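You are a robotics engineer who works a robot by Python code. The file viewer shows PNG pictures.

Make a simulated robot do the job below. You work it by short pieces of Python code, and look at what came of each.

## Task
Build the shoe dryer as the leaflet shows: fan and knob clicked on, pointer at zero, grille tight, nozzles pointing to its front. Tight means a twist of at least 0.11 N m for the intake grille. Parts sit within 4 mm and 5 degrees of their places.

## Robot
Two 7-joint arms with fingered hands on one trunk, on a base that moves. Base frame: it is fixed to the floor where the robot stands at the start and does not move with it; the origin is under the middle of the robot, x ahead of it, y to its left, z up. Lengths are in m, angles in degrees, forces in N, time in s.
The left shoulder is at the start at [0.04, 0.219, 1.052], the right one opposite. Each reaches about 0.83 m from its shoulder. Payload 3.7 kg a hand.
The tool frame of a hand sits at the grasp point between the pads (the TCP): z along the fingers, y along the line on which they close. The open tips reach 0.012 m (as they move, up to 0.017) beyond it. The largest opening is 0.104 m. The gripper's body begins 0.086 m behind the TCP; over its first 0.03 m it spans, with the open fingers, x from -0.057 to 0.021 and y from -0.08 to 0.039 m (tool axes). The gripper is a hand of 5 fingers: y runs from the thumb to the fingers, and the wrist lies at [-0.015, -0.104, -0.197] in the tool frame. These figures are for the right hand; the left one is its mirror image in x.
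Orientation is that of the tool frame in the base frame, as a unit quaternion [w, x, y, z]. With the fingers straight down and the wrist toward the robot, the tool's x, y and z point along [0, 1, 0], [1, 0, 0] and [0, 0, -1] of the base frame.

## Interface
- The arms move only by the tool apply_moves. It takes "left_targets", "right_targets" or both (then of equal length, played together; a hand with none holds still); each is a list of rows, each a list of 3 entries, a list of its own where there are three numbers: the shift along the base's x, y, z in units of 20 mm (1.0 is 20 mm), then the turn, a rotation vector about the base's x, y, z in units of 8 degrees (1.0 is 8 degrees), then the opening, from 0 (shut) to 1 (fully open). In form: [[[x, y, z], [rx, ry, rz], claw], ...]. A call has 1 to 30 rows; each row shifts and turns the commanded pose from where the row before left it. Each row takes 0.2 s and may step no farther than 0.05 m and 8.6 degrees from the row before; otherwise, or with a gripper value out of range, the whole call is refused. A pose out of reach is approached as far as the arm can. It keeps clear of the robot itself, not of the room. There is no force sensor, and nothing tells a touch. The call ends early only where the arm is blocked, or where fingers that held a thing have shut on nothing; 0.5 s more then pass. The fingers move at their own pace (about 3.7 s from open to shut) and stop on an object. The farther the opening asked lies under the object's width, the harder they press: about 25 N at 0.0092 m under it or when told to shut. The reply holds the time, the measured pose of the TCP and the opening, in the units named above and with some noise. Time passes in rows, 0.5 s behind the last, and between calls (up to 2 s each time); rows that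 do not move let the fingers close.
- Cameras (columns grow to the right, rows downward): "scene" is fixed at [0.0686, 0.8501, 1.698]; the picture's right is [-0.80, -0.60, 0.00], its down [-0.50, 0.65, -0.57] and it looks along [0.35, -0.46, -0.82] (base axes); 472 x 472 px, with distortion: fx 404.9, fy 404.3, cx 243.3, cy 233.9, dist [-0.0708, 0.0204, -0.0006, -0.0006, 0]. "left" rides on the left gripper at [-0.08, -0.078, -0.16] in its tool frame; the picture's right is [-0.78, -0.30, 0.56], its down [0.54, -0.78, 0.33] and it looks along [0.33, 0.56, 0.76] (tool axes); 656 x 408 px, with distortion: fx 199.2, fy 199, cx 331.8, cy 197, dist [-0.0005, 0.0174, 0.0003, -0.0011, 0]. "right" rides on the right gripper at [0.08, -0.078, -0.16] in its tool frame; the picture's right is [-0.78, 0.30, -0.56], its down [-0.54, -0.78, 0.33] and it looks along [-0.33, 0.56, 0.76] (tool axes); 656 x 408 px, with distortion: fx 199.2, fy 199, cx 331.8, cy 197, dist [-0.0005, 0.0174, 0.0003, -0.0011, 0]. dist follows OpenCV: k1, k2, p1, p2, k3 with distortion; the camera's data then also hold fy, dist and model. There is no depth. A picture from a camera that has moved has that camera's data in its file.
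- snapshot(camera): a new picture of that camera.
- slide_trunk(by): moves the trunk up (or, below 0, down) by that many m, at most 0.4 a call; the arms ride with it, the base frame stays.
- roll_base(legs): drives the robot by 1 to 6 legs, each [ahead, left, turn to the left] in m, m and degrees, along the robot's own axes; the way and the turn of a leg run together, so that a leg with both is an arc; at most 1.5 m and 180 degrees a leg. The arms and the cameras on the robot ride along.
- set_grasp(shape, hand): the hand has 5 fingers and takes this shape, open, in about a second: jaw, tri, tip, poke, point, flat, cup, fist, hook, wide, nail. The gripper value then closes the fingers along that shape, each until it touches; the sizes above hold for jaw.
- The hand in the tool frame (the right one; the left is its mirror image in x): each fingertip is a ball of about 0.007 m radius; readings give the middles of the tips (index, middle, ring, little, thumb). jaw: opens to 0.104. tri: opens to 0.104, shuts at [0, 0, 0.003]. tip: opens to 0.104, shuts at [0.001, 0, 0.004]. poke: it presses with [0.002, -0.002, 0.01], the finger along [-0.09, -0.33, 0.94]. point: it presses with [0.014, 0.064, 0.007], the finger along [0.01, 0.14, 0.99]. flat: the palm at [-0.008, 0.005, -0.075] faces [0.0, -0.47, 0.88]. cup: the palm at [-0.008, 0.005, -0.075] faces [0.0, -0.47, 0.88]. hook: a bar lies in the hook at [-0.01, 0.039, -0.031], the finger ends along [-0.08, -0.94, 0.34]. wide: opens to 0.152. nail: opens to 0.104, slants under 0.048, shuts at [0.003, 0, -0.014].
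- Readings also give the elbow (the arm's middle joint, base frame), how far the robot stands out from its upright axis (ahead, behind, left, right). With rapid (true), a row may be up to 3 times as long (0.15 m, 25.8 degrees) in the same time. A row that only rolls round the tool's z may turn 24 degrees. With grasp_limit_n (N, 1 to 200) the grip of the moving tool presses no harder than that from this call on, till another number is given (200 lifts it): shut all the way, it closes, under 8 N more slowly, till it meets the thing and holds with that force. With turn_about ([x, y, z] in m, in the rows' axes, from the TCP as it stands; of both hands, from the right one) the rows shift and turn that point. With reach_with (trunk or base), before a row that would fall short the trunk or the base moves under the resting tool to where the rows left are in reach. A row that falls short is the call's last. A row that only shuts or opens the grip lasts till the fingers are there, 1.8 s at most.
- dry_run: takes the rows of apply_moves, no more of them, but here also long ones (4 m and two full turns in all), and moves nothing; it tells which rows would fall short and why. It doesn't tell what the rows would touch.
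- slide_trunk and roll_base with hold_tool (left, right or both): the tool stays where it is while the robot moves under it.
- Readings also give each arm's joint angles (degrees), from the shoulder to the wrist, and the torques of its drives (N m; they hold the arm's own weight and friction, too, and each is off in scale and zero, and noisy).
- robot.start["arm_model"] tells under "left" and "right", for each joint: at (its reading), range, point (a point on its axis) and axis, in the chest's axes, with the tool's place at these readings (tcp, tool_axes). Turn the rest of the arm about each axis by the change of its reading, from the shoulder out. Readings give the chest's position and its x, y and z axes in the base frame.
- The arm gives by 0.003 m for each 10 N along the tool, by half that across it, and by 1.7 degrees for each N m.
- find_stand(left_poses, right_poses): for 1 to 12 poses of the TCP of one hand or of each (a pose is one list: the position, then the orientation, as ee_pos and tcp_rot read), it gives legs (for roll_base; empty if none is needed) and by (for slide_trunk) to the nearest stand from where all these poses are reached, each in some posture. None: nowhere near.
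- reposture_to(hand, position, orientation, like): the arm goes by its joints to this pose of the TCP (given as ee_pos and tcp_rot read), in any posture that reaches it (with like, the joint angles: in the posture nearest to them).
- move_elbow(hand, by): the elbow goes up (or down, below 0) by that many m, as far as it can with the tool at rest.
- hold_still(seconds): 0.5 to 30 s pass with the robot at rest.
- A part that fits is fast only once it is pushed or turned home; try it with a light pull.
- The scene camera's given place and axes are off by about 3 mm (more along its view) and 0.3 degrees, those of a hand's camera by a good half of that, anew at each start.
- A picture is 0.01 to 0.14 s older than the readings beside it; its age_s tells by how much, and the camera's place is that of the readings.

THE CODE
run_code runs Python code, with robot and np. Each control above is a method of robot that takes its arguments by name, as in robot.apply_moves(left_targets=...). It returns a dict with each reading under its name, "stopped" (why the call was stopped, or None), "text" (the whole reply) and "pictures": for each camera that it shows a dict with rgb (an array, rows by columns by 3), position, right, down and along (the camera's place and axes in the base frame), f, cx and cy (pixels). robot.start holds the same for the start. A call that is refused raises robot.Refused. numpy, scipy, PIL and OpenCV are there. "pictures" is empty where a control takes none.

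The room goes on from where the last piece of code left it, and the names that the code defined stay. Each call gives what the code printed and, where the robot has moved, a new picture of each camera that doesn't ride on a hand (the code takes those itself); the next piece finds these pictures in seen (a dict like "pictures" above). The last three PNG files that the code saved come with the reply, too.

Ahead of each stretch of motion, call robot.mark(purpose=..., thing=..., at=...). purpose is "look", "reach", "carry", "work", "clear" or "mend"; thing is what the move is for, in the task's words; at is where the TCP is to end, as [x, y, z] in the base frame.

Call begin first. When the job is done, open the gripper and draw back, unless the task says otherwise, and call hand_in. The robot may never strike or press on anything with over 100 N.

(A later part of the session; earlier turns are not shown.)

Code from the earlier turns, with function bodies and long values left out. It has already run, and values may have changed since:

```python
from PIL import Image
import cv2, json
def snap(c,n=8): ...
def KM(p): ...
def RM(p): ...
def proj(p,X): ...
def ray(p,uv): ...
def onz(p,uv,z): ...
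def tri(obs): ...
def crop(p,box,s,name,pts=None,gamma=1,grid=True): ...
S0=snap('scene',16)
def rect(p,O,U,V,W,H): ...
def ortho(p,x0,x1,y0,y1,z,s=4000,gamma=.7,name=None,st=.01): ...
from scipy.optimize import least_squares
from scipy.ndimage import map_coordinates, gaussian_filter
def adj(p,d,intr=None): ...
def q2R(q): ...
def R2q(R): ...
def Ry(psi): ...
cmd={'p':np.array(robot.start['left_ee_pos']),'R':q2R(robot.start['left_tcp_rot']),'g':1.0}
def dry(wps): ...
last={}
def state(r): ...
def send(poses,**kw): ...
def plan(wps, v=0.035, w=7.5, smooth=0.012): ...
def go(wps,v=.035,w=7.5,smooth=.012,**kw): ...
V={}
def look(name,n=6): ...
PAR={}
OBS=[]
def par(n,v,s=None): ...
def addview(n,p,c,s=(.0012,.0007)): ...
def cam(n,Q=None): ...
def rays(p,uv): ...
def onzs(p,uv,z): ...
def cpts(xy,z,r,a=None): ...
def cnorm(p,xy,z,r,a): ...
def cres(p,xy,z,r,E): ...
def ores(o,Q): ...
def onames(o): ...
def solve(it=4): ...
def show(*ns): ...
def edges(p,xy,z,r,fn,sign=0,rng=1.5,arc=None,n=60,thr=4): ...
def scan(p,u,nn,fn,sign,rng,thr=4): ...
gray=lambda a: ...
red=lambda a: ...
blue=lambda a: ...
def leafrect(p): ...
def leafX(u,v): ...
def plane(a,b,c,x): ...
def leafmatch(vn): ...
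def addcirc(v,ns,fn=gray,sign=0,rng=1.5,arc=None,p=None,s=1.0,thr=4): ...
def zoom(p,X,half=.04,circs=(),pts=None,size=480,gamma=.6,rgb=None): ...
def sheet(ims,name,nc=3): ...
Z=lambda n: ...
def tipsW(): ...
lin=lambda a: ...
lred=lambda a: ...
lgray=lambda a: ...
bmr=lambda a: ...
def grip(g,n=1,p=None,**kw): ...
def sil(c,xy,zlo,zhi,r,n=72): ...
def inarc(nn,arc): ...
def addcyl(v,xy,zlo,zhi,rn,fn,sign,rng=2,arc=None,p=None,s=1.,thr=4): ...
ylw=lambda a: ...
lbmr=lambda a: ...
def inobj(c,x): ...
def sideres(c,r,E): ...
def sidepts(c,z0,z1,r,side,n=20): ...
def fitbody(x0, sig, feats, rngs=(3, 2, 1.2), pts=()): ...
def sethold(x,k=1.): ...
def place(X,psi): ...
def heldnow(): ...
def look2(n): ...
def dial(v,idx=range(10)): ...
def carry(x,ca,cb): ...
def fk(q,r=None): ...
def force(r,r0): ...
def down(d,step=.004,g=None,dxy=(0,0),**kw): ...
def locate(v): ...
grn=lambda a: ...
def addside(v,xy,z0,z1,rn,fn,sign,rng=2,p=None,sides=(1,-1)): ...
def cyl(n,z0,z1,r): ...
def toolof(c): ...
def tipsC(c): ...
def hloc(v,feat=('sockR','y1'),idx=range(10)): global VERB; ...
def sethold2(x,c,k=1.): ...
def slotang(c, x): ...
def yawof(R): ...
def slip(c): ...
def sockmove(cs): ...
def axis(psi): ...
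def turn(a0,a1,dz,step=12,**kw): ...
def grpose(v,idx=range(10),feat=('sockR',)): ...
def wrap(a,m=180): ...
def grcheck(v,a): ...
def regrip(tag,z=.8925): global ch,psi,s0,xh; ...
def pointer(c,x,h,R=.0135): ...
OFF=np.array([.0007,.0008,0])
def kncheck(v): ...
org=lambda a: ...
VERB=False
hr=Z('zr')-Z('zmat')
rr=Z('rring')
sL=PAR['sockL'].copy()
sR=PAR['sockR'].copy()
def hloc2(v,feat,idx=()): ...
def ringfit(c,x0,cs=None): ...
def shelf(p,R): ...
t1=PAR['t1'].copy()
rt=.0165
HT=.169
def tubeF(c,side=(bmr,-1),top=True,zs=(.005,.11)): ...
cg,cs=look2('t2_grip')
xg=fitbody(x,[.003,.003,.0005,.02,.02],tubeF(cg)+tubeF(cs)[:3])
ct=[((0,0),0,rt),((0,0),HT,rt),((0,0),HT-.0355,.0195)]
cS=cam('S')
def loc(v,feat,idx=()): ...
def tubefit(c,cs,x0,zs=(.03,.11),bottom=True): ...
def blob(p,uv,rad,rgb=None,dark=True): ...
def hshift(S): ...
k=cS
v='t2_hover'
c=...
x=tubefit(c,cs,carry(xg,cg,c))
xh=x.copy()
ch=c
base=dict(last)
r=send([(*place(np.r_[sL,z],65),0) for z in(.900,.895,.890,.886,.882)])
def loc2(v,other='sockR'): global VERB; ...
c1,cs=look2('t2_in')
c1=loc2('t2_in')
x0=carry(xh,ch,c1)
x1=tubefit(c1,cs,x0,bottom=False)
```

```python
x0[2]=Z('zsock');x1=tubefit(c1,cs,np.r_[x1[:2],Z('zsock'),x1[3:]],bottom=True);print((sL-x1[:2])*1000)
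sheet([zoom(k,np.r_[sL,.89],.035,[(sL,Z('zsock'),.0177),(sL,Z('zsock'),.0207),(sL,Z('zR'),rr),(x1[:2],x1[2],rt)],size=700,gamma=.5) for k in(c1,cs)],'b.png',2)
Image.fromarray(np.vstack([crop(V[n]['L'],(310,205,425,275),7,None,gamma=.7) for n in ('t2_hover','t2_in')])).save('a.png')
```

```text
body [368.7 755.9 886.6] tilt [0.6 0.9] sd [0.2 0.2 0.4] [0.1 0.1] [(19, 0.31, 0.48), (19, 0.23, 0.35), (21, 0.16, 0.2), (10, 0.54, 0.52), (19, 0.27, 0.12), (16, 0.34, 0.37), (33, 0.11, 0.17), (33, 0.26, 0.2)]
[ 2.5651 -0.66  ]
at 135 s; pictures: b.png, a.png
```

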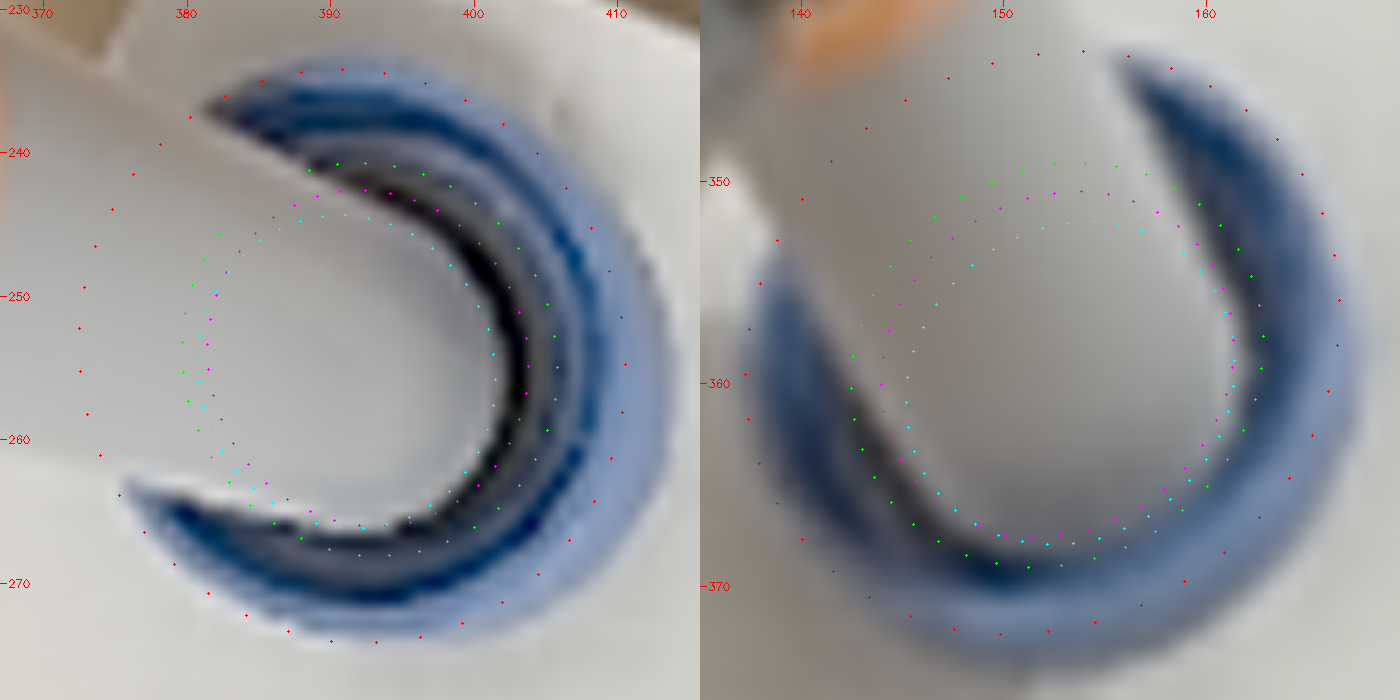

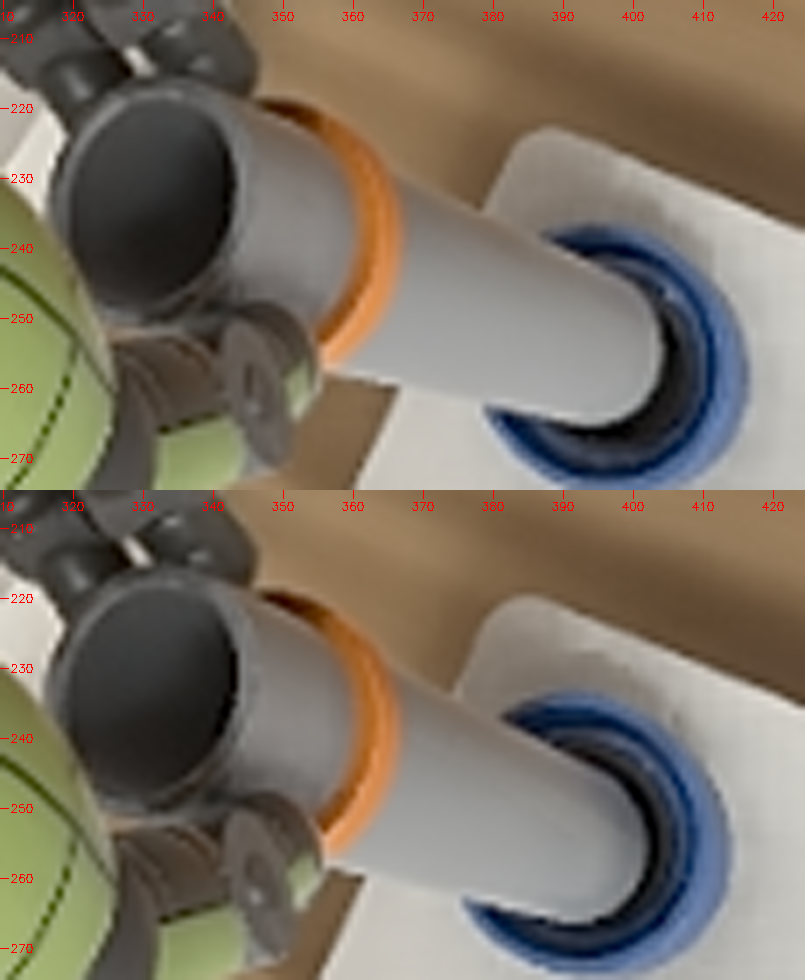

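```python
robot.mark(purpose='mend',thing='tube',at=[float(sL[0]),float(sL[1]),1.045])
p=cmd['p'].copy()
r=send([(p+[0,0,.005],cmd['R'],0),(p+[.0014,-.0002,.0068],cmd['R'],0),(p+[.0014,-.0002,.0068],cmd['R'],0)]);force(r,base)
c2,cs=look2('t2_h2');c2=loc2('t2_h2');x0=carry(x1,c1,c2);x2=tubefit(c2,cs,x0);print(x0,(sL-x2[:2])*1000)
sheet([zoom(k,np.r_[sL,.89],.035,[(sL,Z('zsock'),.0177),(sL,Z('zsock'),.0207),(sL,Z('zR'),rr),(x2[:2],x2[2],rt)],size=700,gamma=.5) for k in(c2,cs)],'b.png',2)
```

```text
t 135.7 stop None cmd [0.3717 0.7544 1.0455] err mm [-0.6 -0.1  2. ] rot err [ 0.05 -0.1  -0.18] w 0.0262
  q [-6.3, 111.3, 10.9, 57.5, 82.5, -74.7, 37.6] tq [6.32, 17.71, 4.7, -1.58, -0.4, 0.73, 0.22]
  force on hand [-0.7  0.5 -1.1] Nm [ 0.01 -0.01 -0.02]
cam in cmd frame [-0.0798 -0.0764 -0.1629] [0.3326 0.5564 0.7615]
t2_h2 tool-cmd [0.5 1.9 0.3]
body [371.3 757.1 888.9] tilt [0.6 0.1] sd [0.2 0.1 0.4] [0.1 0.1] [(20, 0.23, 0.49), (19, 0.11, 0.23), (21, 0.08, 0.24), (10, 0.18, 0.42), (19, 0.23, 0.21), (12, 0.32, 0.41), (32, 0.03, 0.11), (35, 0.1, 0.13)]
[0.3681 0.7574 0.8879 0.0069 0.0217] [-0.025  -1.8157]
at 136 s; pictures: scene, b.png
```

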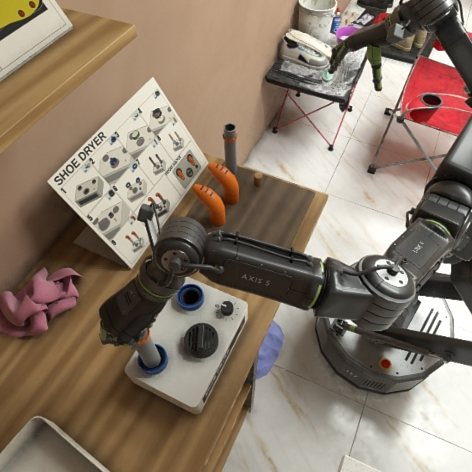

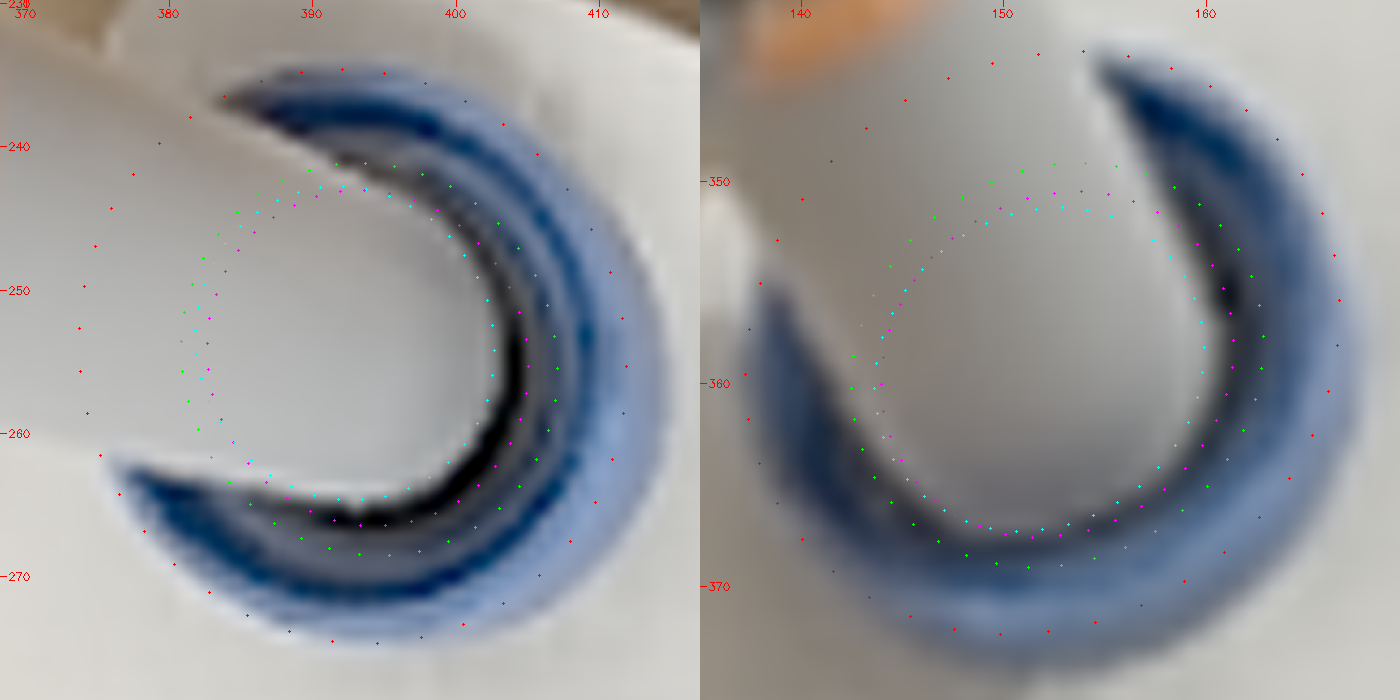

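```python
robot.mark(purpose='carry',thing='tube',at=[float(sL[0]),float(sL[1]),.995])
p=cmd['p'].copy()
r=send([(p+[.0002,-.0014,-d],cmd['R'],0) for d in(.0005,.002,.004,.006)]);force(r,base)
c3,cs=look2('t2_h3');c3=loc2('t2_h3');x0=carry(x2,c2,c3);x3=tubefit(c3,cs,x0,bottom=False);print(x0,(sL-x3[:2])*1000)
sheet([zoom(k,np.r_[sL,.89],.035,[(sL,Z('zsock'),.0177),(sL,Z('zsock'),.0207),(sL,Z('zR'),rr),(x3[:2],x3[2],rt)],size=700,gamma=.5) for k in(c3,cs)],'b.png',2)
```

```text
t 137.0 stop None cmd [0.3719 0.753  1.0395] err mm [ 0.9 -0.5  1.7] rot err [ 0.05 -0.1  -0.18] w 0.0262
  q [-5.1, 110.3, 10.1, 59.1, 81.4, -74.7, 38.7] tq [6.29, 17.79, 4.99, -1.8, -0.33, 0.72, 0.17]
  force on hand [-0.5  0.8 -1.5] Nm [0.04 0.01 0.05]
cam in cmd frame [-0.0799 -0.0772 -0.162 ] [0.3304 0.5562 0.7625]
t2_h3 tool-cmd [0.7 1.6 0.9]
body [371.7 754.2 884.4] tilt [0.3 0.1] sd [0.4 0.5 0.7] [0.3 0.2] [(20, 0.23, 0.49), (19, 0.25, 0.18), (21, 0.03, 0.18), (10, 0.04, 0.31), (18, 0.17, 0.3), (18, 0.26, 0.38)]
[ 0.372   0.7552  0.8835  0.0099 -0.001 ] [-0.4384  1.0508]
at 137 s; pictures: scene, b.png
```

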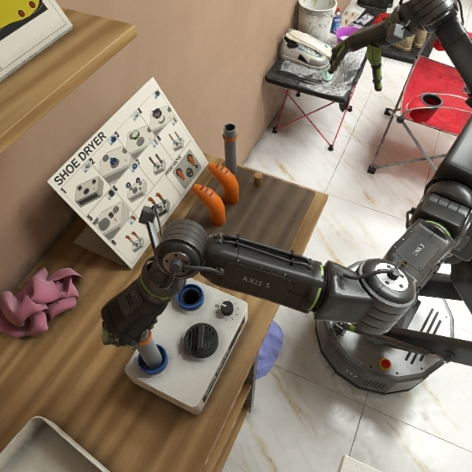

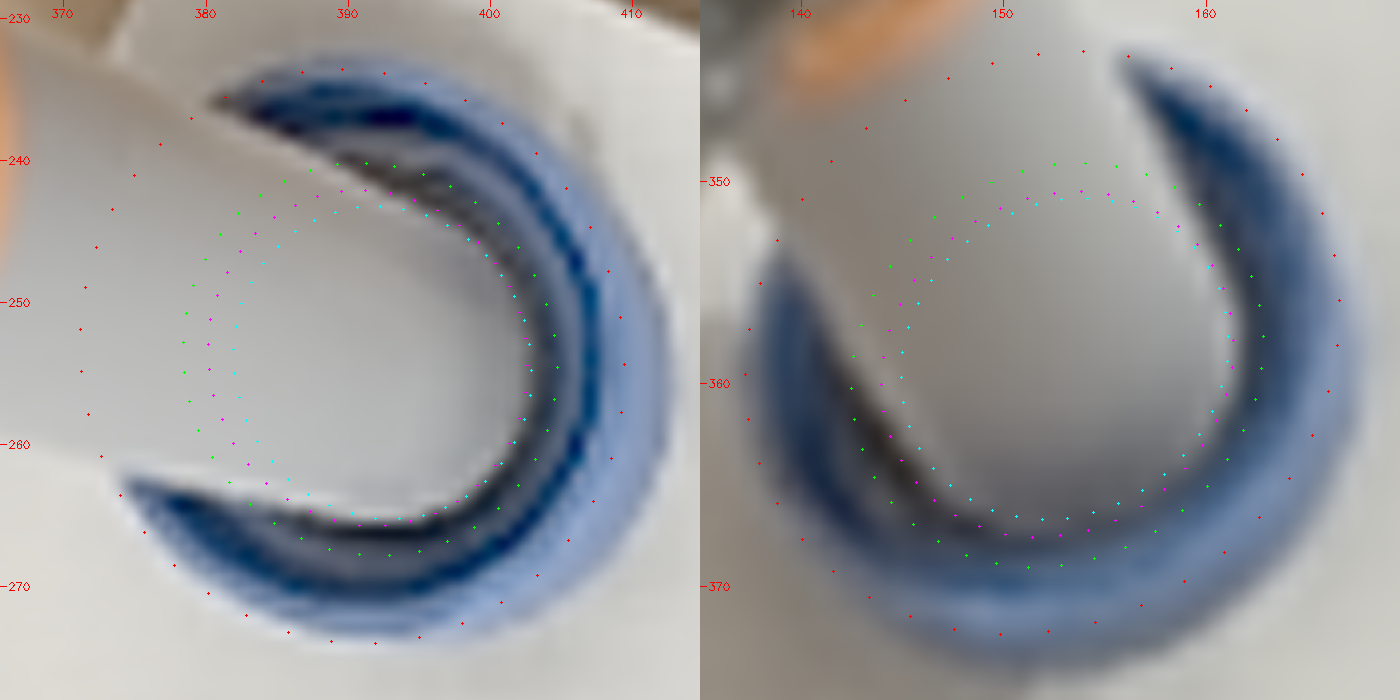

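```python
base=dict(last)
r=go([(cmd['p']+[-.0003,.0008,-.036],cmd['R'],0)],v=.007);f=force(r,base)
if f[2]<2.5: r=down(.008,.004);f=force(r,base)
if f[2]<2.5: r=down(.006,.003);f=force(r,base)
c4_,cs=look2('t2_h4');c4_=loc2('t2_h4');x0=carry(x2,c2,c4_);x4=tubefit(c4_,cs,x0,zs=(.07,.12),bottom=False);print(x0,(sL-x4[:2])*1000)
sheet([zoom(inobj(k,x4),np.array([0,0,z]),h,ct,size=700) for k,z,h in((c4_,.1,.08),(cs,.08,.07))],'b.png',2)
```

```text
t 138.6 stop None cmd [0.3716 0.7538 1.0035] err mm [-0.  -1.2 -0. ] rot err [ 0.05 -0.1  -0.07] w 0.0261
  q [-1.0, 105.8, 6.6, 63.8, 76.5, -73.5, 41.9] tq [6.57, 17.54, 4.97, -0.8, -0.51, 0.53, 0.18]
  force on hand [ 0.5  0.7 -0.1] Nm [-0.12 -0.06 -0.08]
t 139.3 stop None cmd [0.3716 0.7538 0.9955] err mm [0.7 0.2 0.3] rot err [ 0.16 -0.12 -0.18] w 0.0261
  q [0.0, 104.8, 5.7, 64.7, 75.4, -73.3, 42.4] tq [6.26, 17.65, 5.37, -0.81, -0.51, 0.64, 0.18]
  force on hand [ 0.2  0.7 -0.6] Nm [-0.12 -0.06 -0.07]
t 140.0 stop None cmd [0.3716 0.7538 0.9895] err mm [ 0.5 -0.1  3.4] rot err [ 0.11 -0.35 -0.19] w 0.0266
  q [0.7, 104.2, 5.3, 64.9, 74.8, -73.0, 42.5] tq [4.08, 14.75, 3.65, -0.75, 0.06, 0.13, 0.06]
  force on hand [0.3 1.3 5.1] Nm [-0.06 -0.05  0.03]
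cam in cmd frame [-0.0798 -0.0786 -0.1656] [0.3304 0.5598 0.76  ]
t2_h4 tool-cmd [1.1 0.7 5.2]
body [372.3 753.7 839.8] tilt [ 0.3 -0.1] sd [0.7 1.  0.8] [0.6 0.3] [(18, 0.28, 0.21), (19, 0.33, 0.35), (21, -0.08, 0.29), (11, -0.17, 0.55), (17, 0.24, 0.36), (6, 1.05, 0.2)]
[ 0.3724  0.7557  0.8378  0.0135 -0.0027] [-1.0451  1.6208]
at 140 s; pictures: scene, b.png
```

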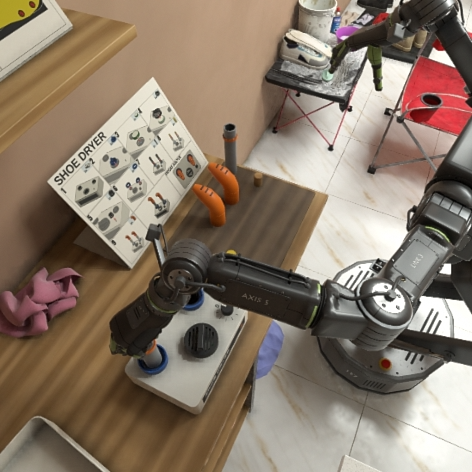

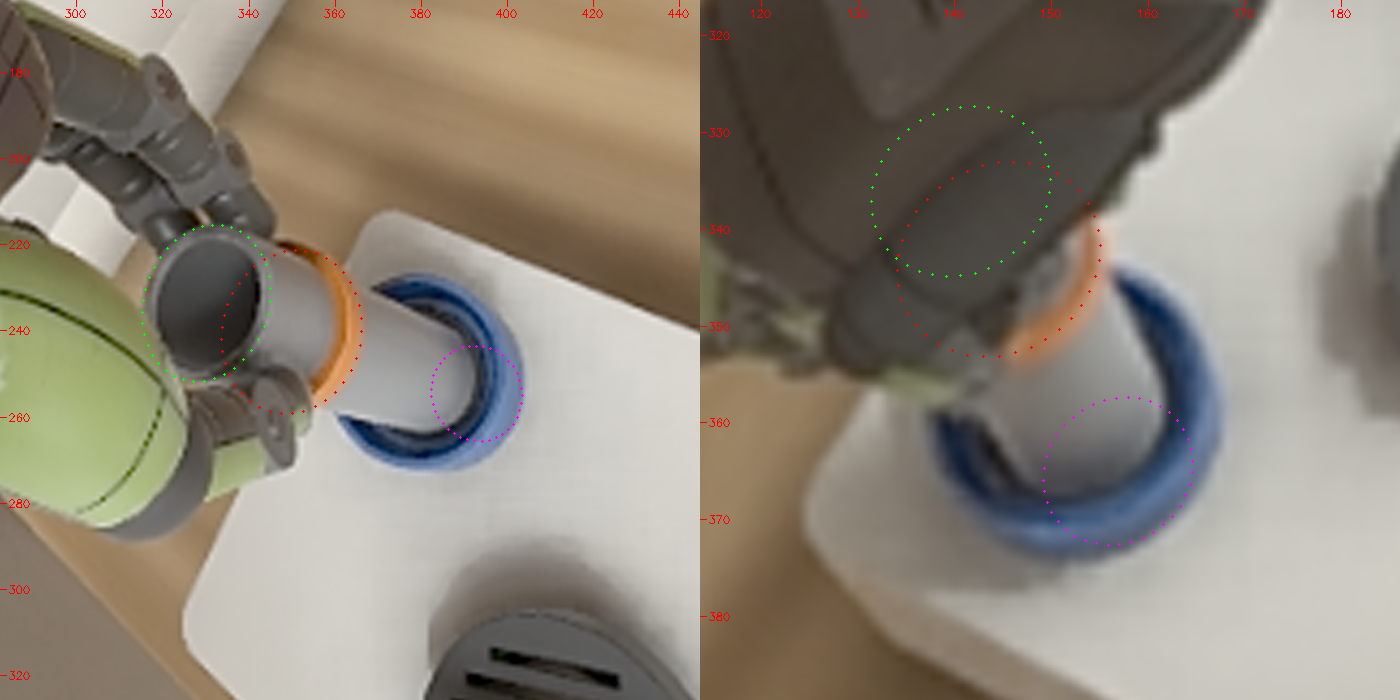

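```python
robot.mark(purpose='work',thing='tube',at=[float(sL[0]),float(sL[1]),.993])
r=down(.004,.002,dxy=(-.0006,.0008));force(r,base)
c5_,cs=look2('t2_h5');c5_=loc2('t2_h5');print(carry(x2,c2,c5_))
for v,n in(('gr_hover','sockL'),('gr_t110','sockR')):
    k=cam(v);sheet([zoom(k,np.r_[PAR[n],.88],.024,[(PAR[n],.8366,.0177),(PAR[n],.8266,.0177)],gamma=.35,size=600)],'a.png' if n=='sockL' else 'b.png',1)
wp=[((*sL,1.045),Ry(65)),((.5,.4,1.04),Ry(5)),((*t1,1.03),Ry(-25)),((*t1,.97),Ry(-25)),((*t1,1.035),Ry(-25)),((.46,.19,1.06),Ry(-20)),((.42,.45,1.085),Ry(30)),((*sR,1.08),Ry(65)),((*sR,.99),Ry(65))]
for a in wp: print(np.round(a[0],3),np.array(shelf(*a))[:,0])
print(dry(wp)['text'])
```

```text
t 140.9 stop None cmd [0.371  0.7546 0.9855] err mm [-0.1 -2.6  8.3] rot err [ 0.29 -0.62 -0.08] w 0.0268
  q [1.0, 103.9, 5.2, 64.8, 74.5, -72.8, 42.4] tq [3.13, 12.02, 1.81, -0.74, 0.23, -0.47, 0.01]
  force on hand [1.3 1.1 9.8] Nm [-0.06 -0.04  0.  ]
cam in cmd frame [-0.0795 -0.0786 -0.1681] [0.3277 0.5623 0.7593]
t2_h5 tool-cmd [0.6 0.7 7.6]
[ 0.3721  0.757   0.8362  0.0161 -0.0073]
[0.371 0.755 1.045] [0.196 0.185 0.245]
[0.5  0.4  1.04] [0.186 0.243 0.198]
[0.615 0.188 1.03 ] [0.163 0.276 0.168]
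[0.615 0.188 0.97 ] [0.195 0.302 0.209]
[0.615 0.188 1.035] [0.16  0.274 0.164]
[0.46 0.19 1.06] [0.273 0.38  0.268]
[0.42  0.45  1.085] [0.206 0.23  0.213]
[0.404 0.603 1.08 ] [0.165 0.154 0.214]
[0.404 0.603 0.99 ] [0.244 0.232 0.293]
every row is in reach
left fingertips at the last pose, as now bent (base frame): [[0.419, 0.614, 0.986], [0.403, 0.623, 0.986], [0.379, 0.609, 1.056], [0.367, 0.612, 1.061], [0.394, 0.582, 0.987]]
at 141 s; pictures: scene, a.png, b.png
```

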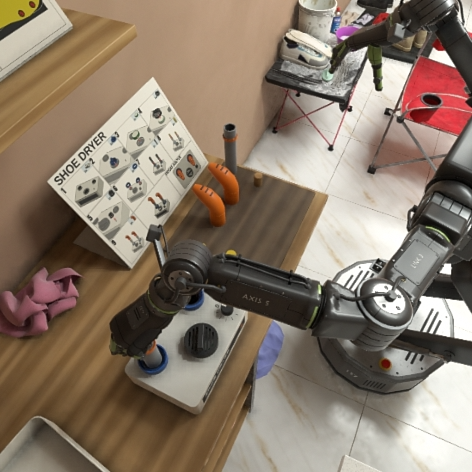

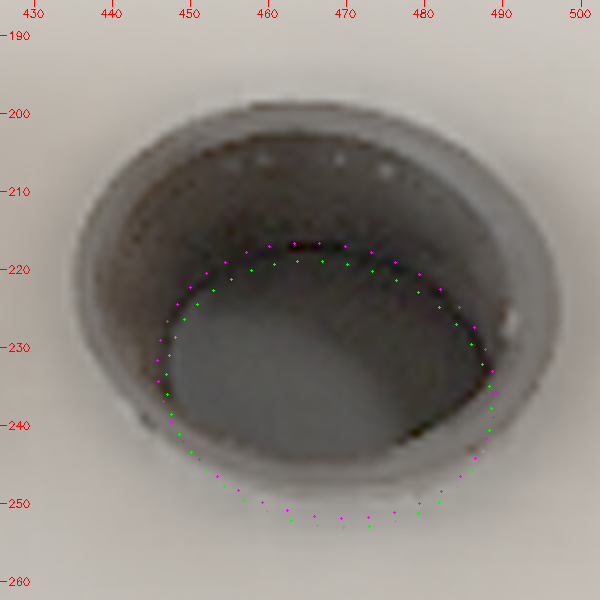

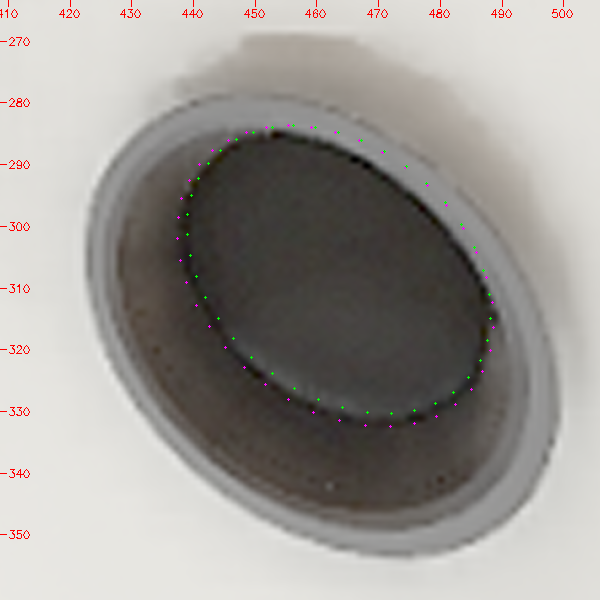

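```python
def go2(wps,v=.035,w=7.5,smooth=.012,tail=(.004,.0015),**kw):
    # the last stretch is vertical and slows down so that the arm is at rest for the picture
    P_,R_,g=wps[-1];P_=np.array(P_,float)
    ps=plan(wps[:-1]+[(P_+[0,0,.009],R_,g)],v,w,smooth)+[(P_+[0,0,d],R_,g) for d in tuple(tail)+(0,)]
    print('rows',len(ps));return send(ps,**kw)
robot.mark(purpose='clear',thing='tube',at=[float(sL[0]),float(sL[1]),1.045])
p=np.r_[cmd['p'][:2],.993]
r=send([(p,cmd['R'],0),(p,cmd['R'],.46),(p,cmd['R'],.46)])
robot.mark(purpose='reach',thing='tube',at=[float(t1[0]),float(t1[1]),.97])
r=go2([((*cmd['p'][:2],1.055),Ry(65),.5),((.5,.4,1.045),Ry(5),.5),((*t1,1.03),Ry(-25),.5),((*t1,1.0),Ry(-25),.5)],v=.04)
c,cs=look2('t1_pre');print(r['left_fingertips'])
sheet([zoom(inobj(k,np.r_[t,z0,0,0]),np.array([0,0,z]),h,ct,size=500) for k,t,z0,z,h in((c,t1,Z('zmat'),.13,.07),(cs,t1,Z('zmat'),.085,.08),(cs,sL,.8366,.1,.07))],'b.png',3)
```

```text
t 142.7 stop None cmd [0.371  0.7546 0.993 ] err mm [-0.  -2.5  0.7] rot err [-0.06 -0.07 -0.07] w 0.0489
  q [0.3, 104.3, 5.5, 64.6, 75.1, -73.2, 42.3] tq [6.17, 17.96, 4.94, -0.93, -0.48, 0.6, 0.13]
rows 23
t 147.6 stop None cmd [0.6148 0.1882 1.    ] err mm [-0.  -1.4  0.5] rot err [-0.22  0.13  0.09] w 0.0517
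  q [-53.4, 146.1, 55.1, 75.6, 116.7, -50.0, 8.6] tq [16.04, 3.07, 4.71, -3.17, -0.16, 0.8, 0.17]
cam in cmd frame [-0.08   -0.077  -0.1611] [0.3331 0.5557 0.7618]
[[-0.0089, 0.0333, 0.0042], [0.0087, 0.0329, 0.0044], [0.0255, -0.0071, -0.0553], [0.0359, -0.0083, -0.0619], [0.0002, -0.0344, 0.0037]]
at 148 s; pictures: scene, b.png
```

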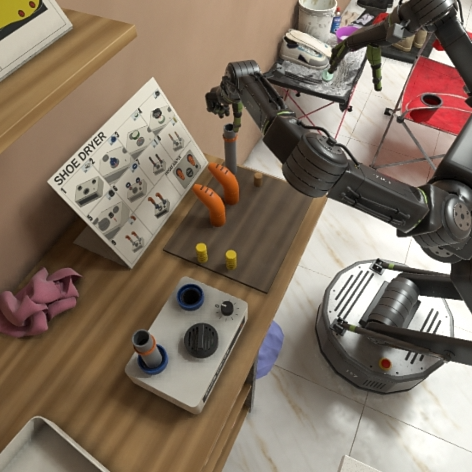

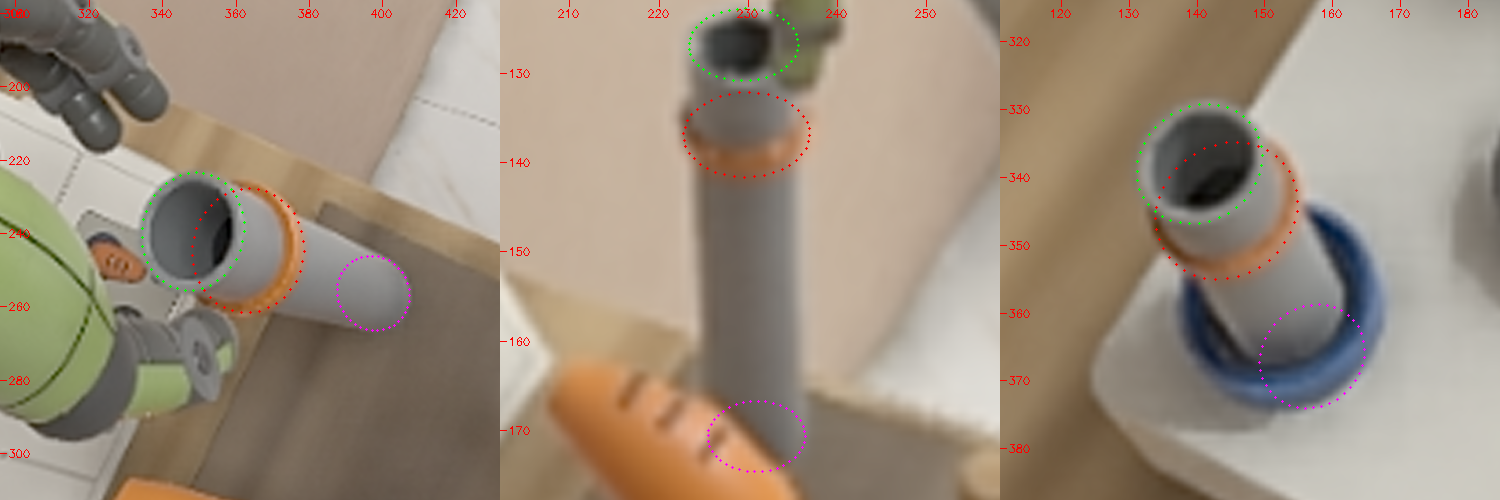

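```python
x=fitbody(np.r_[t1,Z('zmat'),0,0],[.003,.003,.0005,.001,.001],tubeF(c));off=toolof(c)[0]-cmd['p'];print(off,x[:2]-t1)
tgt=np.r_[(x[:2]+t1)/2,.9695]-off*[1,1,.5]+Ry(-25).apply([0,.0012,0])
r=go([(tgt,Ry(-25),.43)],v=.012)
r=grip(0,1,grasp_limit_n=14);print(r['left_fingertips']);assert .02<r['left_gripper_width']<.034
cg,cs=look2('t1_grip')
xg=fitbody(x,[.003,.003,.0005,.02,.02],tubeF(cg)+tubeF(cs,zs=(.04,.11))[:2])
sethold2(xg,cg,.7)
robot.mark(purpose='carry',thing='tube',at=[float(sR[0]),float(sR[1]),.995])
r=go2([((*cmd['p'][:2],1.04),Ry(-25),0),((.46,.19,1.06),Ry(-20),0),((.42,.45,1.085),Ry(35),0),(*place(np.r_[sR,.925]-OFF,65),0),(*place(np.r_[sR,.893]-OFF,65),0)],v=.036,w=8)
c,cs=look2('t1_hover');print(r['left_fingertips'])
crop(c,(0,0,656,408),2,'a.png',gamma=.8)
x0=carry(xg,cg,c);print(x0)
sheet([zoom(inobj(k,x0),np.array([0,0,z]),h,ct,size=700) for k,z,h in((c,.08,.085),(cs,.06,.075))],'b.png',2)
```

```text
body [615.1 187.8 811.5] tilt [-0.   0.1] sd [0.2 0.2 0.5] [0.1 0.1] [(18, -0.06, 0.2), (14, -0.54, 0.28), (32, 0.08, 0.24), (15, -0.34, 0.52)]
[ 0.0011 -0.0006 -0.0001] [ 0.0003 -0.0004]
t 148.9 stop None cmd [0.615  0.1881 0.9695] err mm [-1.  -0.8 -0.1] rot err [-0.22  0.13  0.09] w 0.0446
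  q [-55.2, 145.5, 53.5, 78.2, 114.6, -46.0, 10.4] tq [15.62, 3.38, 5.22, -3.39, -0.16, 0.81, 0.18]
t 150.6 stop None cmd [0.615  0.1881 0.9695] err mm [-1.1 -0.8 -0.1] rot err [-0.22  0.13  0.09] w 0.028
  q [-55.2, 145.5, 53.5, 78.2, 114.5, -46.0, 10.4] tq [16.05, 3.55, 5.52, -3.8, -0.08, 0.7, 0.15]
[[-0.0078, 0.0216, 0.0026], [0.009, 0.0209, 0.0042], [0.026, -0.0075, -0.0599], [0.0358, -0.0084, -0.0652], [-0.001, -0.0207, 0.0031]]
cam in cmd frame [-0.0808 -0.076  -0.1613] [0.3328 0.5556 0.762 ]
body [615.5 185.9 811.1] tilt [-0.2  0.6] sd [0.2 0.2 0.5] [0.1 0.1] [(19, 0.01, 0.24), (19, -0.23, 0.36), (33, 0.01, 0.25), (17, -0.14, 0.43), (20, 0.03, 0.12), (20, 0.12, 0.13)]
held {'p': array([-0.0007, -0.0005,  0.1586]), 'a': array([ 0.0057,  0.0058, -1.    ])}
rows 24
t 155.9 stop None cmd [0.4029 0.6015 1.0516] err mm [-1.  -1.5  1.3] rot err [0.19 0.05 0.29] w 0.0267
  q [-1.8, 110.4, 17.7, 89.1, 75.5, -90.9, 65.4] tq [7.19, 14.15, 5.6, -2.1, -0.74, 0.32, 0.09]
cam in cmd frame [-0.0809 -0.0782 -0.1596] [0.338  0.557  0.7586]
[[-0.0088, 0.0197, 0.0037], [0.009, 0.0196, 0.0028], [0.025, -0.0043, -0.065], [0.0372, -0.0052, -0.0697], [-0.0006, -0.0207, 0.0038]]
[0.4026 0.6027 0.892  0.0016 0.0018]
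at 156 s; pictures: scene, a.png, b.png
```

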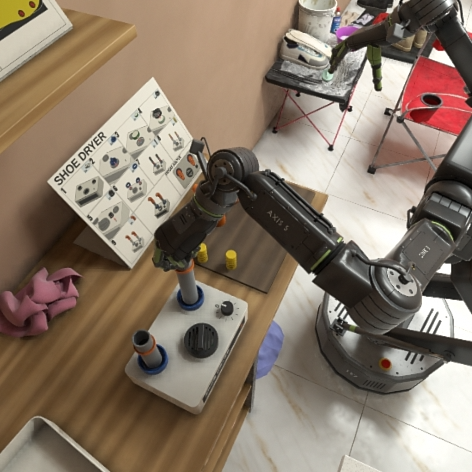

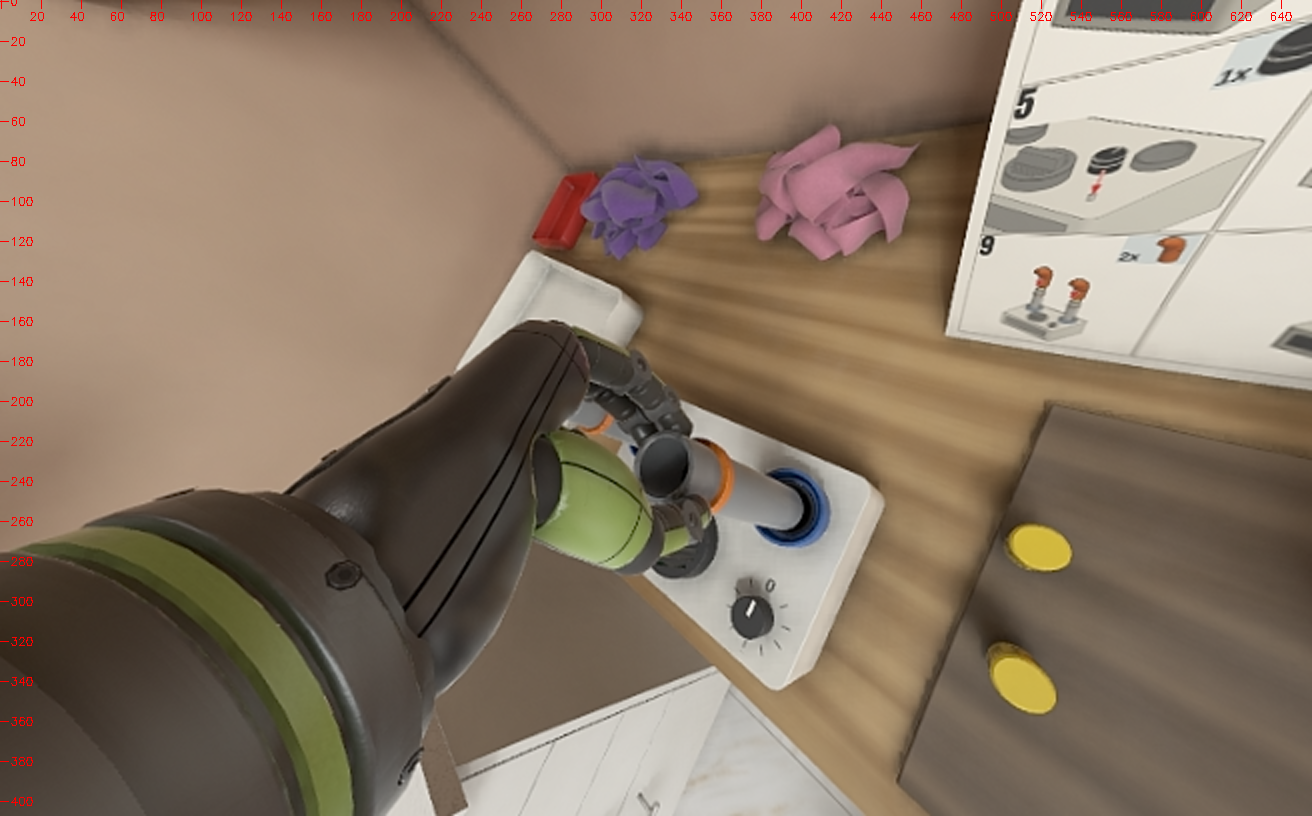

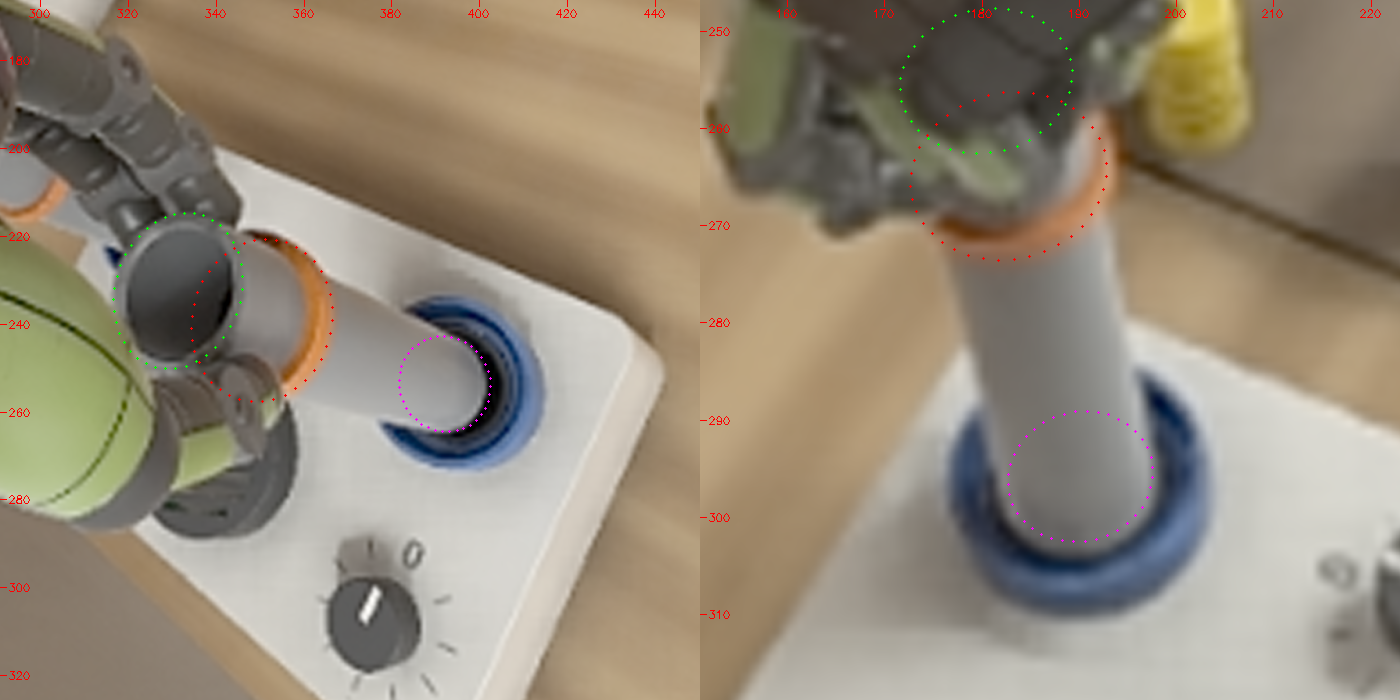

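```python
import io,contextlib
def dial2(v,idx):
    c=cam(v);got=[]
    OBS[:]=[o for o in OBS if not(o[1]==v and o[0]=='pt' and o[2][0] in['d%d'%i for i in range(10)])]
    for i in idx:
        X=np.r_[PAR['d%d'%i],Z('ztop')];u0=proj(c,X)[0];rad=np.linalg.norm(proj(c,cpts(X,X[2],.0055 if i==0 else .004))-u0,axis=1).max()+1
        if not(rad<u0[0]<655-rad and rad<u0[1]<407-rad): continue
        u=blob(c,u0,rad);got.append((i,u,u-u0))
    med=np.median([g[2] for g in got],0)
    for i,u,d in got:
        if np.linalg.norm(d-med)<.7: OBS.append(('pt',v,('d%d'%i,'ztop'),u,.3))
def loc3(v,sock=True,ys=('y1','y2'),idx=(0,1,2,3)):
    with contextlib.redirect_stdout(io.StringIO()):
        for g in(3,1.5,1.2):
            addcyl(v,'kn2','zk0','zk1','rknob',lgray,1,g,(130,50))
            for y in ys: addcirc(v,(y,'zy','ry'),ylw,-1,g,(-90,90))
            if g<3:
                dial2(v,idx)
                if sock: addcirc(v,('sockR','zsock','rsin'),gray,1,1.2,(-70,50))
            c=locate(v)
    print(v,'tool-cmd',np.round((toolof(c)[0]-V[v]['cp'])*1000,1),'rms',[round(float(np.sqrt(np.mean((ores(o,PAR)*o[4])**2))),2) for o in OBS if o[1]==v]);return c
c=loc3('t1_hover');x=tubefit(c,cs,carry(xg,cg,c));print(carry(xg,cg,c),(sR-x[:2])*1000)
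def sockview(s_,x,cams): sheet([zoom(k,np.r_[s_,.89],.035,[(s_,Z('zsock'),.0177),(s_,Z('zsock'),.0207),(s_,Z('zR'),rr),(x[:2],x[2],rt)],size=600,gamma=.5) for k in cams],'b.png',2)
sockview(sR,x,(c,cs))
```

```text
t1_hover tool-cmd [-0.4  0.5 -1.4] rms [0.24, 0.2, 0.23, 0.34, 0.25, 0.15, 0.28, 0.36]
body [401.  604.7 891.9] tilt [0.9 0.5] sd [0.2 0.2 0.4] [0.1 0.1] [(20, 0.25, 0.26), (19, 0.1, 0.37), (21, 0.03, 0.23), (6, 0.33, 0.49), (19, 0.32, 0.27), (18, 0.09, 0.23), (33, 0.06, 0.13), (36, 0.15, 0.12)]
[0.402  0.6029 0.8916 0.0017 0.002 ] [ 2.5453 -1.9015]
at 156 s; pictures: b.png
```

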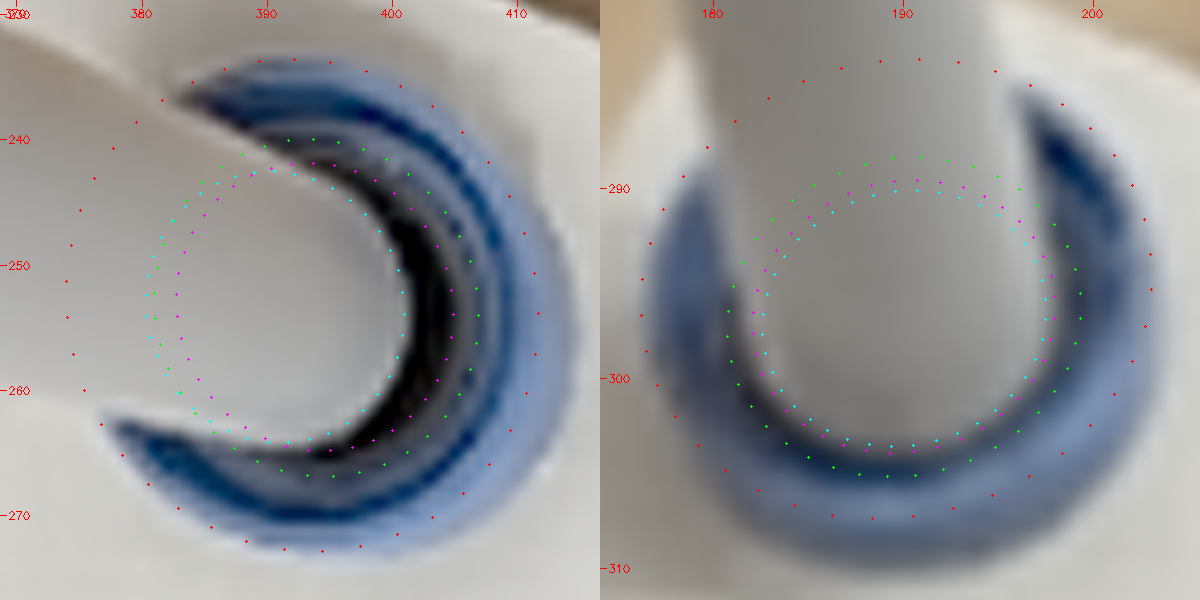

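```python
sethold(x,.85);base=dict(last)
r=send([(*place(np.r_[sR,z],65),0) for z in(.8905,.8893,.889)])
c2,cs=look2('t1_h2');c2=loc3('t1_h2');x2=tubefit(c2,cs,carry(x,c,c2));e=sR-x2[:2];print(e*1000)
if np.linalg.norm(e)<.002:
    p=cmd['p'].copy();base=dict(last)
    r=send([(p+np.r_[e*.8,-d],cmd['R'],0) for d in(.0005,.002,.004,.0065)]);f=force(r,base)
    if f[2]<2:
        r=go([(cmd['p']+[0,0,-.044],cmd['R'],0)],v=.007);f=force(r,base)
    c3,cs=look2('t1_h3');c3=loc3('t1_h3',False);x3=carry(x2,c2,c3);print(x3)
    sheet([zoom(inobj(k,x3),np.array([0,0,z]),h,ct,size=700) for k,z,h in((c3,.1,.08),(cs,.08,.07))],'a.png',2)
else: sockview(sR,x2,(c2,cs))
```

```text
t 156.8 stop None cmd [0.4043 0.6016 1.0487] err mm [-2.3 -0.6 -1.2] rot err [0.04 0.2  0.18] w 0.0267
  q [-1.8, 109.9, 17.8, 88.8, 75.7, -90.6, 65.4] tq [7.37, 13.99, 5.66, -1.48, -0.73, 0.3, 0.12]
cam in cmd frame [-0.0801 -0.0785 -0.1598] [0.3383 0.557  0.7584]
t1_h2 tool-cmd [-0.8  0.5 -0.8] rms [0.26, 0.11, 0.15, 0.32, 0.24, 0.45, 0.14, 0.24]
body [402.7 603.3 889.5] tilt [0.3 0.2] sd [0.2 0.2 0.4] [0.1 0.1] [(19, 0.22, 0.22), (19, 0.15, 0.39), (21, -0.01, 0.17), (6, 0.01, 0.65), (19, 0.19, 0.33), (18, 0.15, 0.18), (33, 0.05, 0.15), (35, 0.12, 0.19)]
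[ 0.8282 -0.5324]
t 157.9 stop None cmd [0.4049 0.6012 1.0422] err mm [-1.2 -1.   0.5] rot err [0.04 0.2  0.18] w 0.0267
  q [-2.1, 109.4, 17.4, 89.4, 75.3, -90.2, 66.0] tq [6.52, 14.19, 5.41, -1.66, -0.81, 0.39, 0.17]
  force on hand [-0.8 -0.7  0.8] Nm [-0.01 -0.01 -0.04]
t 160.0 stop None cmd [0.4049 0.6012 0.9982] err mm [-1.2 -1.  -0.4] rot err [0.04 0.2  0.18] w 0.0261
  q [-0.2, 103.7, 13.7, 94.0, 69.8, -89.3, 69.0] tq [7.07, 15.09, 6.1, -1.78, -0.64, 0.41, 0.19]
  force on hand [-0.3  0.5 -1. ] Nm [ 0.04 -0.01 -0.05]
cam in cmd frame [-0.0804 -0.0782 -0.1604] [0.3376 0.5567 0.759 ]
t1_h3 tool-cmd [-0.5  0.7 -1.3] rms [0.32, 0.19, 0.17, 0.58, 0.42, 0.21, 0.09]
[0.4037 0.6029 0.8385 0.0044 0.0038]
at 160 s; pictures: scene, a.png
```

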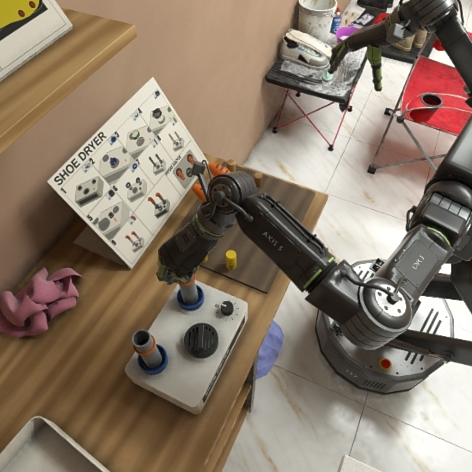

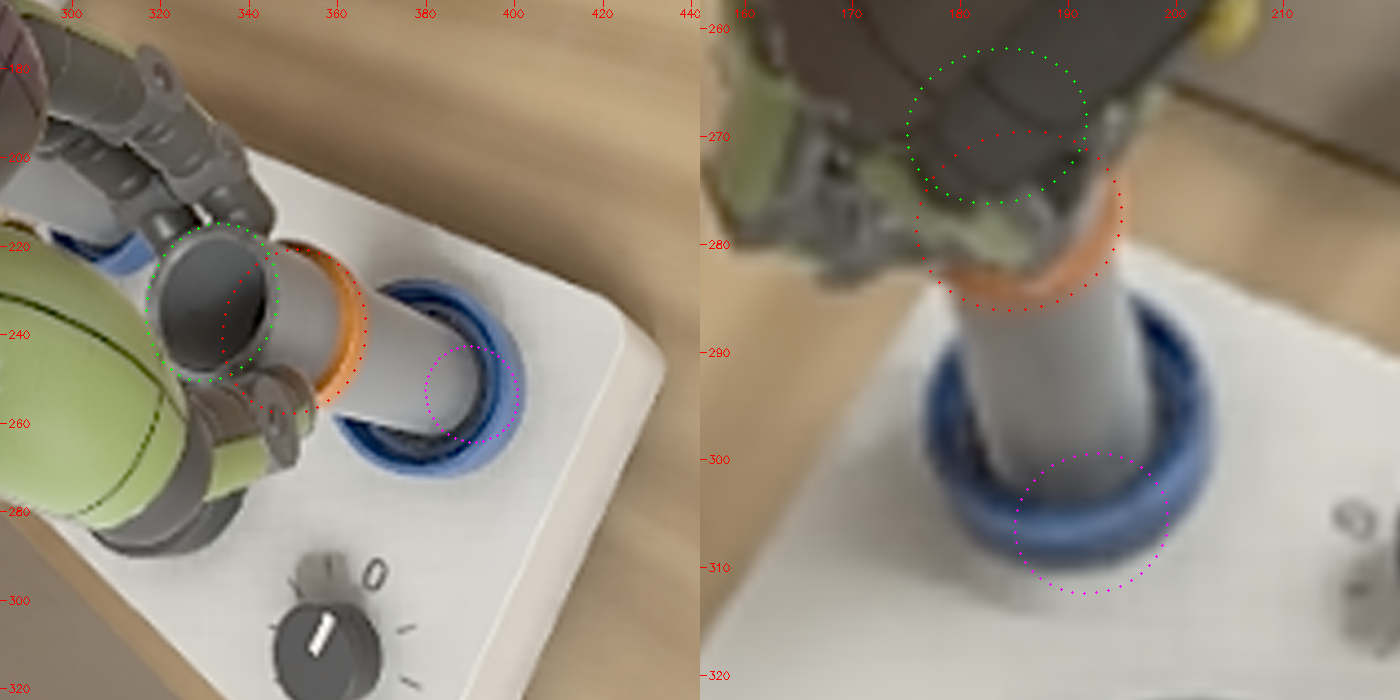

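```python
y1=PAR['y1'].copy();y2=PAR['y2'].copy()
wp=[((*sR,1.045),Ry(65)),((*y1,1.03),Ry(50)),((*y1,.864),Ry(50)),((*y1,.95),Ry(50)),((.5,.6,1.07),Ry(58)),((*sL,1.09),Ry(65)),((*sL,1.01),Ry(65))]
d=dry(wp);assert 'every row' in d['text'],d['text']
robot.mark(purpose='work',thing='tube',at=[float(sR[0]),float(sR[1]),.995])
r=down(.009,.003);force(r,base)
c4_,cs=look2('t1_h4');c4_=loc3('t1_h4',False);x4=carry(x2,c2,c4_);print(x4);assert x4[2]<.8385
robot.mark(purpose='clear',thing='tube',at=[float(sR[0]),float(sR[1]),1.045])
p=np.r_[cmd['p'][:2],.995]
r=send([(p,cmd['R'],0),(p,cmd['R'],.46),(p,cmd['R'],.46)])
robot.mark(purpose='reach',thing='cartridge',at=[float(y1[0]),float(y1[1]),.864])
r=go2([((*cmd['p'][:2],1.055),Ry(65),.46),((*y1,1.02),Ry(50),.4),((*y1,.888),Ry(50),.4)])
c,cs=look2('y1_pre');print(r['left_fingertips'])
HYc=Z('zy')-Z('zmat');ry=Z('ry');cy_=[((0,0),0,ry),((0,0),HYc,ry)]
crop(c,(0,0,656,408),2,'a.png',gamma=.8,pts=proj(c,tipsC(c)))
sheet([zoom(inobj(c,np.r_[y1,Z('zmat'),0,0]),np.array([0,0,.05]),.05,cy_,size=500)]+[zoom(inobj(cs,np.r_[t,.8366,0,0]),np.array([0,0,.1]),.07,ct,size=500) for t in(sL,sR)],'b.png',3)
```

```text
t 160.8 stop None cmd [0.4049 0.6012 0.9892] err mm [-0.4  0.3  5.9] rot err [ 0.41 -0.24  0.18] w 0.0263
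  q [0.5, 102.7, 13.1, 94.6, 68.7, -89.3, 69.2] tq [4.64, 11.62, 2.92, -1.14, -0.02, -0.08, 0.06]
  force on hand [0.  0.  7.4] Nm [ 0.01 -0.   -0.01]
cam in cmd frame [-0.0803 -0.0787 -0.1666] [0.3351 0.5617 0.7564]
t1_h4 tool-cmd [-0.9  0.8  4.8] rms [0.31, 0.19, 0.25, 0.56, 0.48, 0.26, 0.14]
[ 0.4041  0.6038  0.8356  0.009  -0.0017]
t 162.6 stop None cmd [0.4049 0.6012 0.995 ] err mm [-1.3 -1.4  0.8] rot err [0.13 0.06 0.18] w 0.048
  q [0.0, 103.3, 13.4, 94.2, 69.4, -89.2, 69.1] tq [6.58, 14.6, 5.57, -0.86, -0.68, 0.29, 0.1]
rows 15
t 165.8 stop None cmd [0.4812 0.4782 0.888 ] err mm [-1.2 -0.1  0.7] rot err [ 0.11 -0.04  0.12] w 0.042
  q [-31.5, 117.1, 20.9, 104.0, 70.5, -65.9, 87.8] tq [9.79, 9.97, 5.24, -2.29, -0.73, 0.02, 0.14]
cam in cmd frame [-0.0785 -0.0776 -0.1613] [0.335  0.5566 0.7603]
[[-0.0087, 0.0278, 0.0034], [0.009, 0.0285, 0.003], [0.0245, -0.0071, -0.0555], [0.0374, -0.0083, -0.061], [-0.0006, -0.0287, 0.0021]]
at 166 s; pictures: scene, a.png, b.png
```

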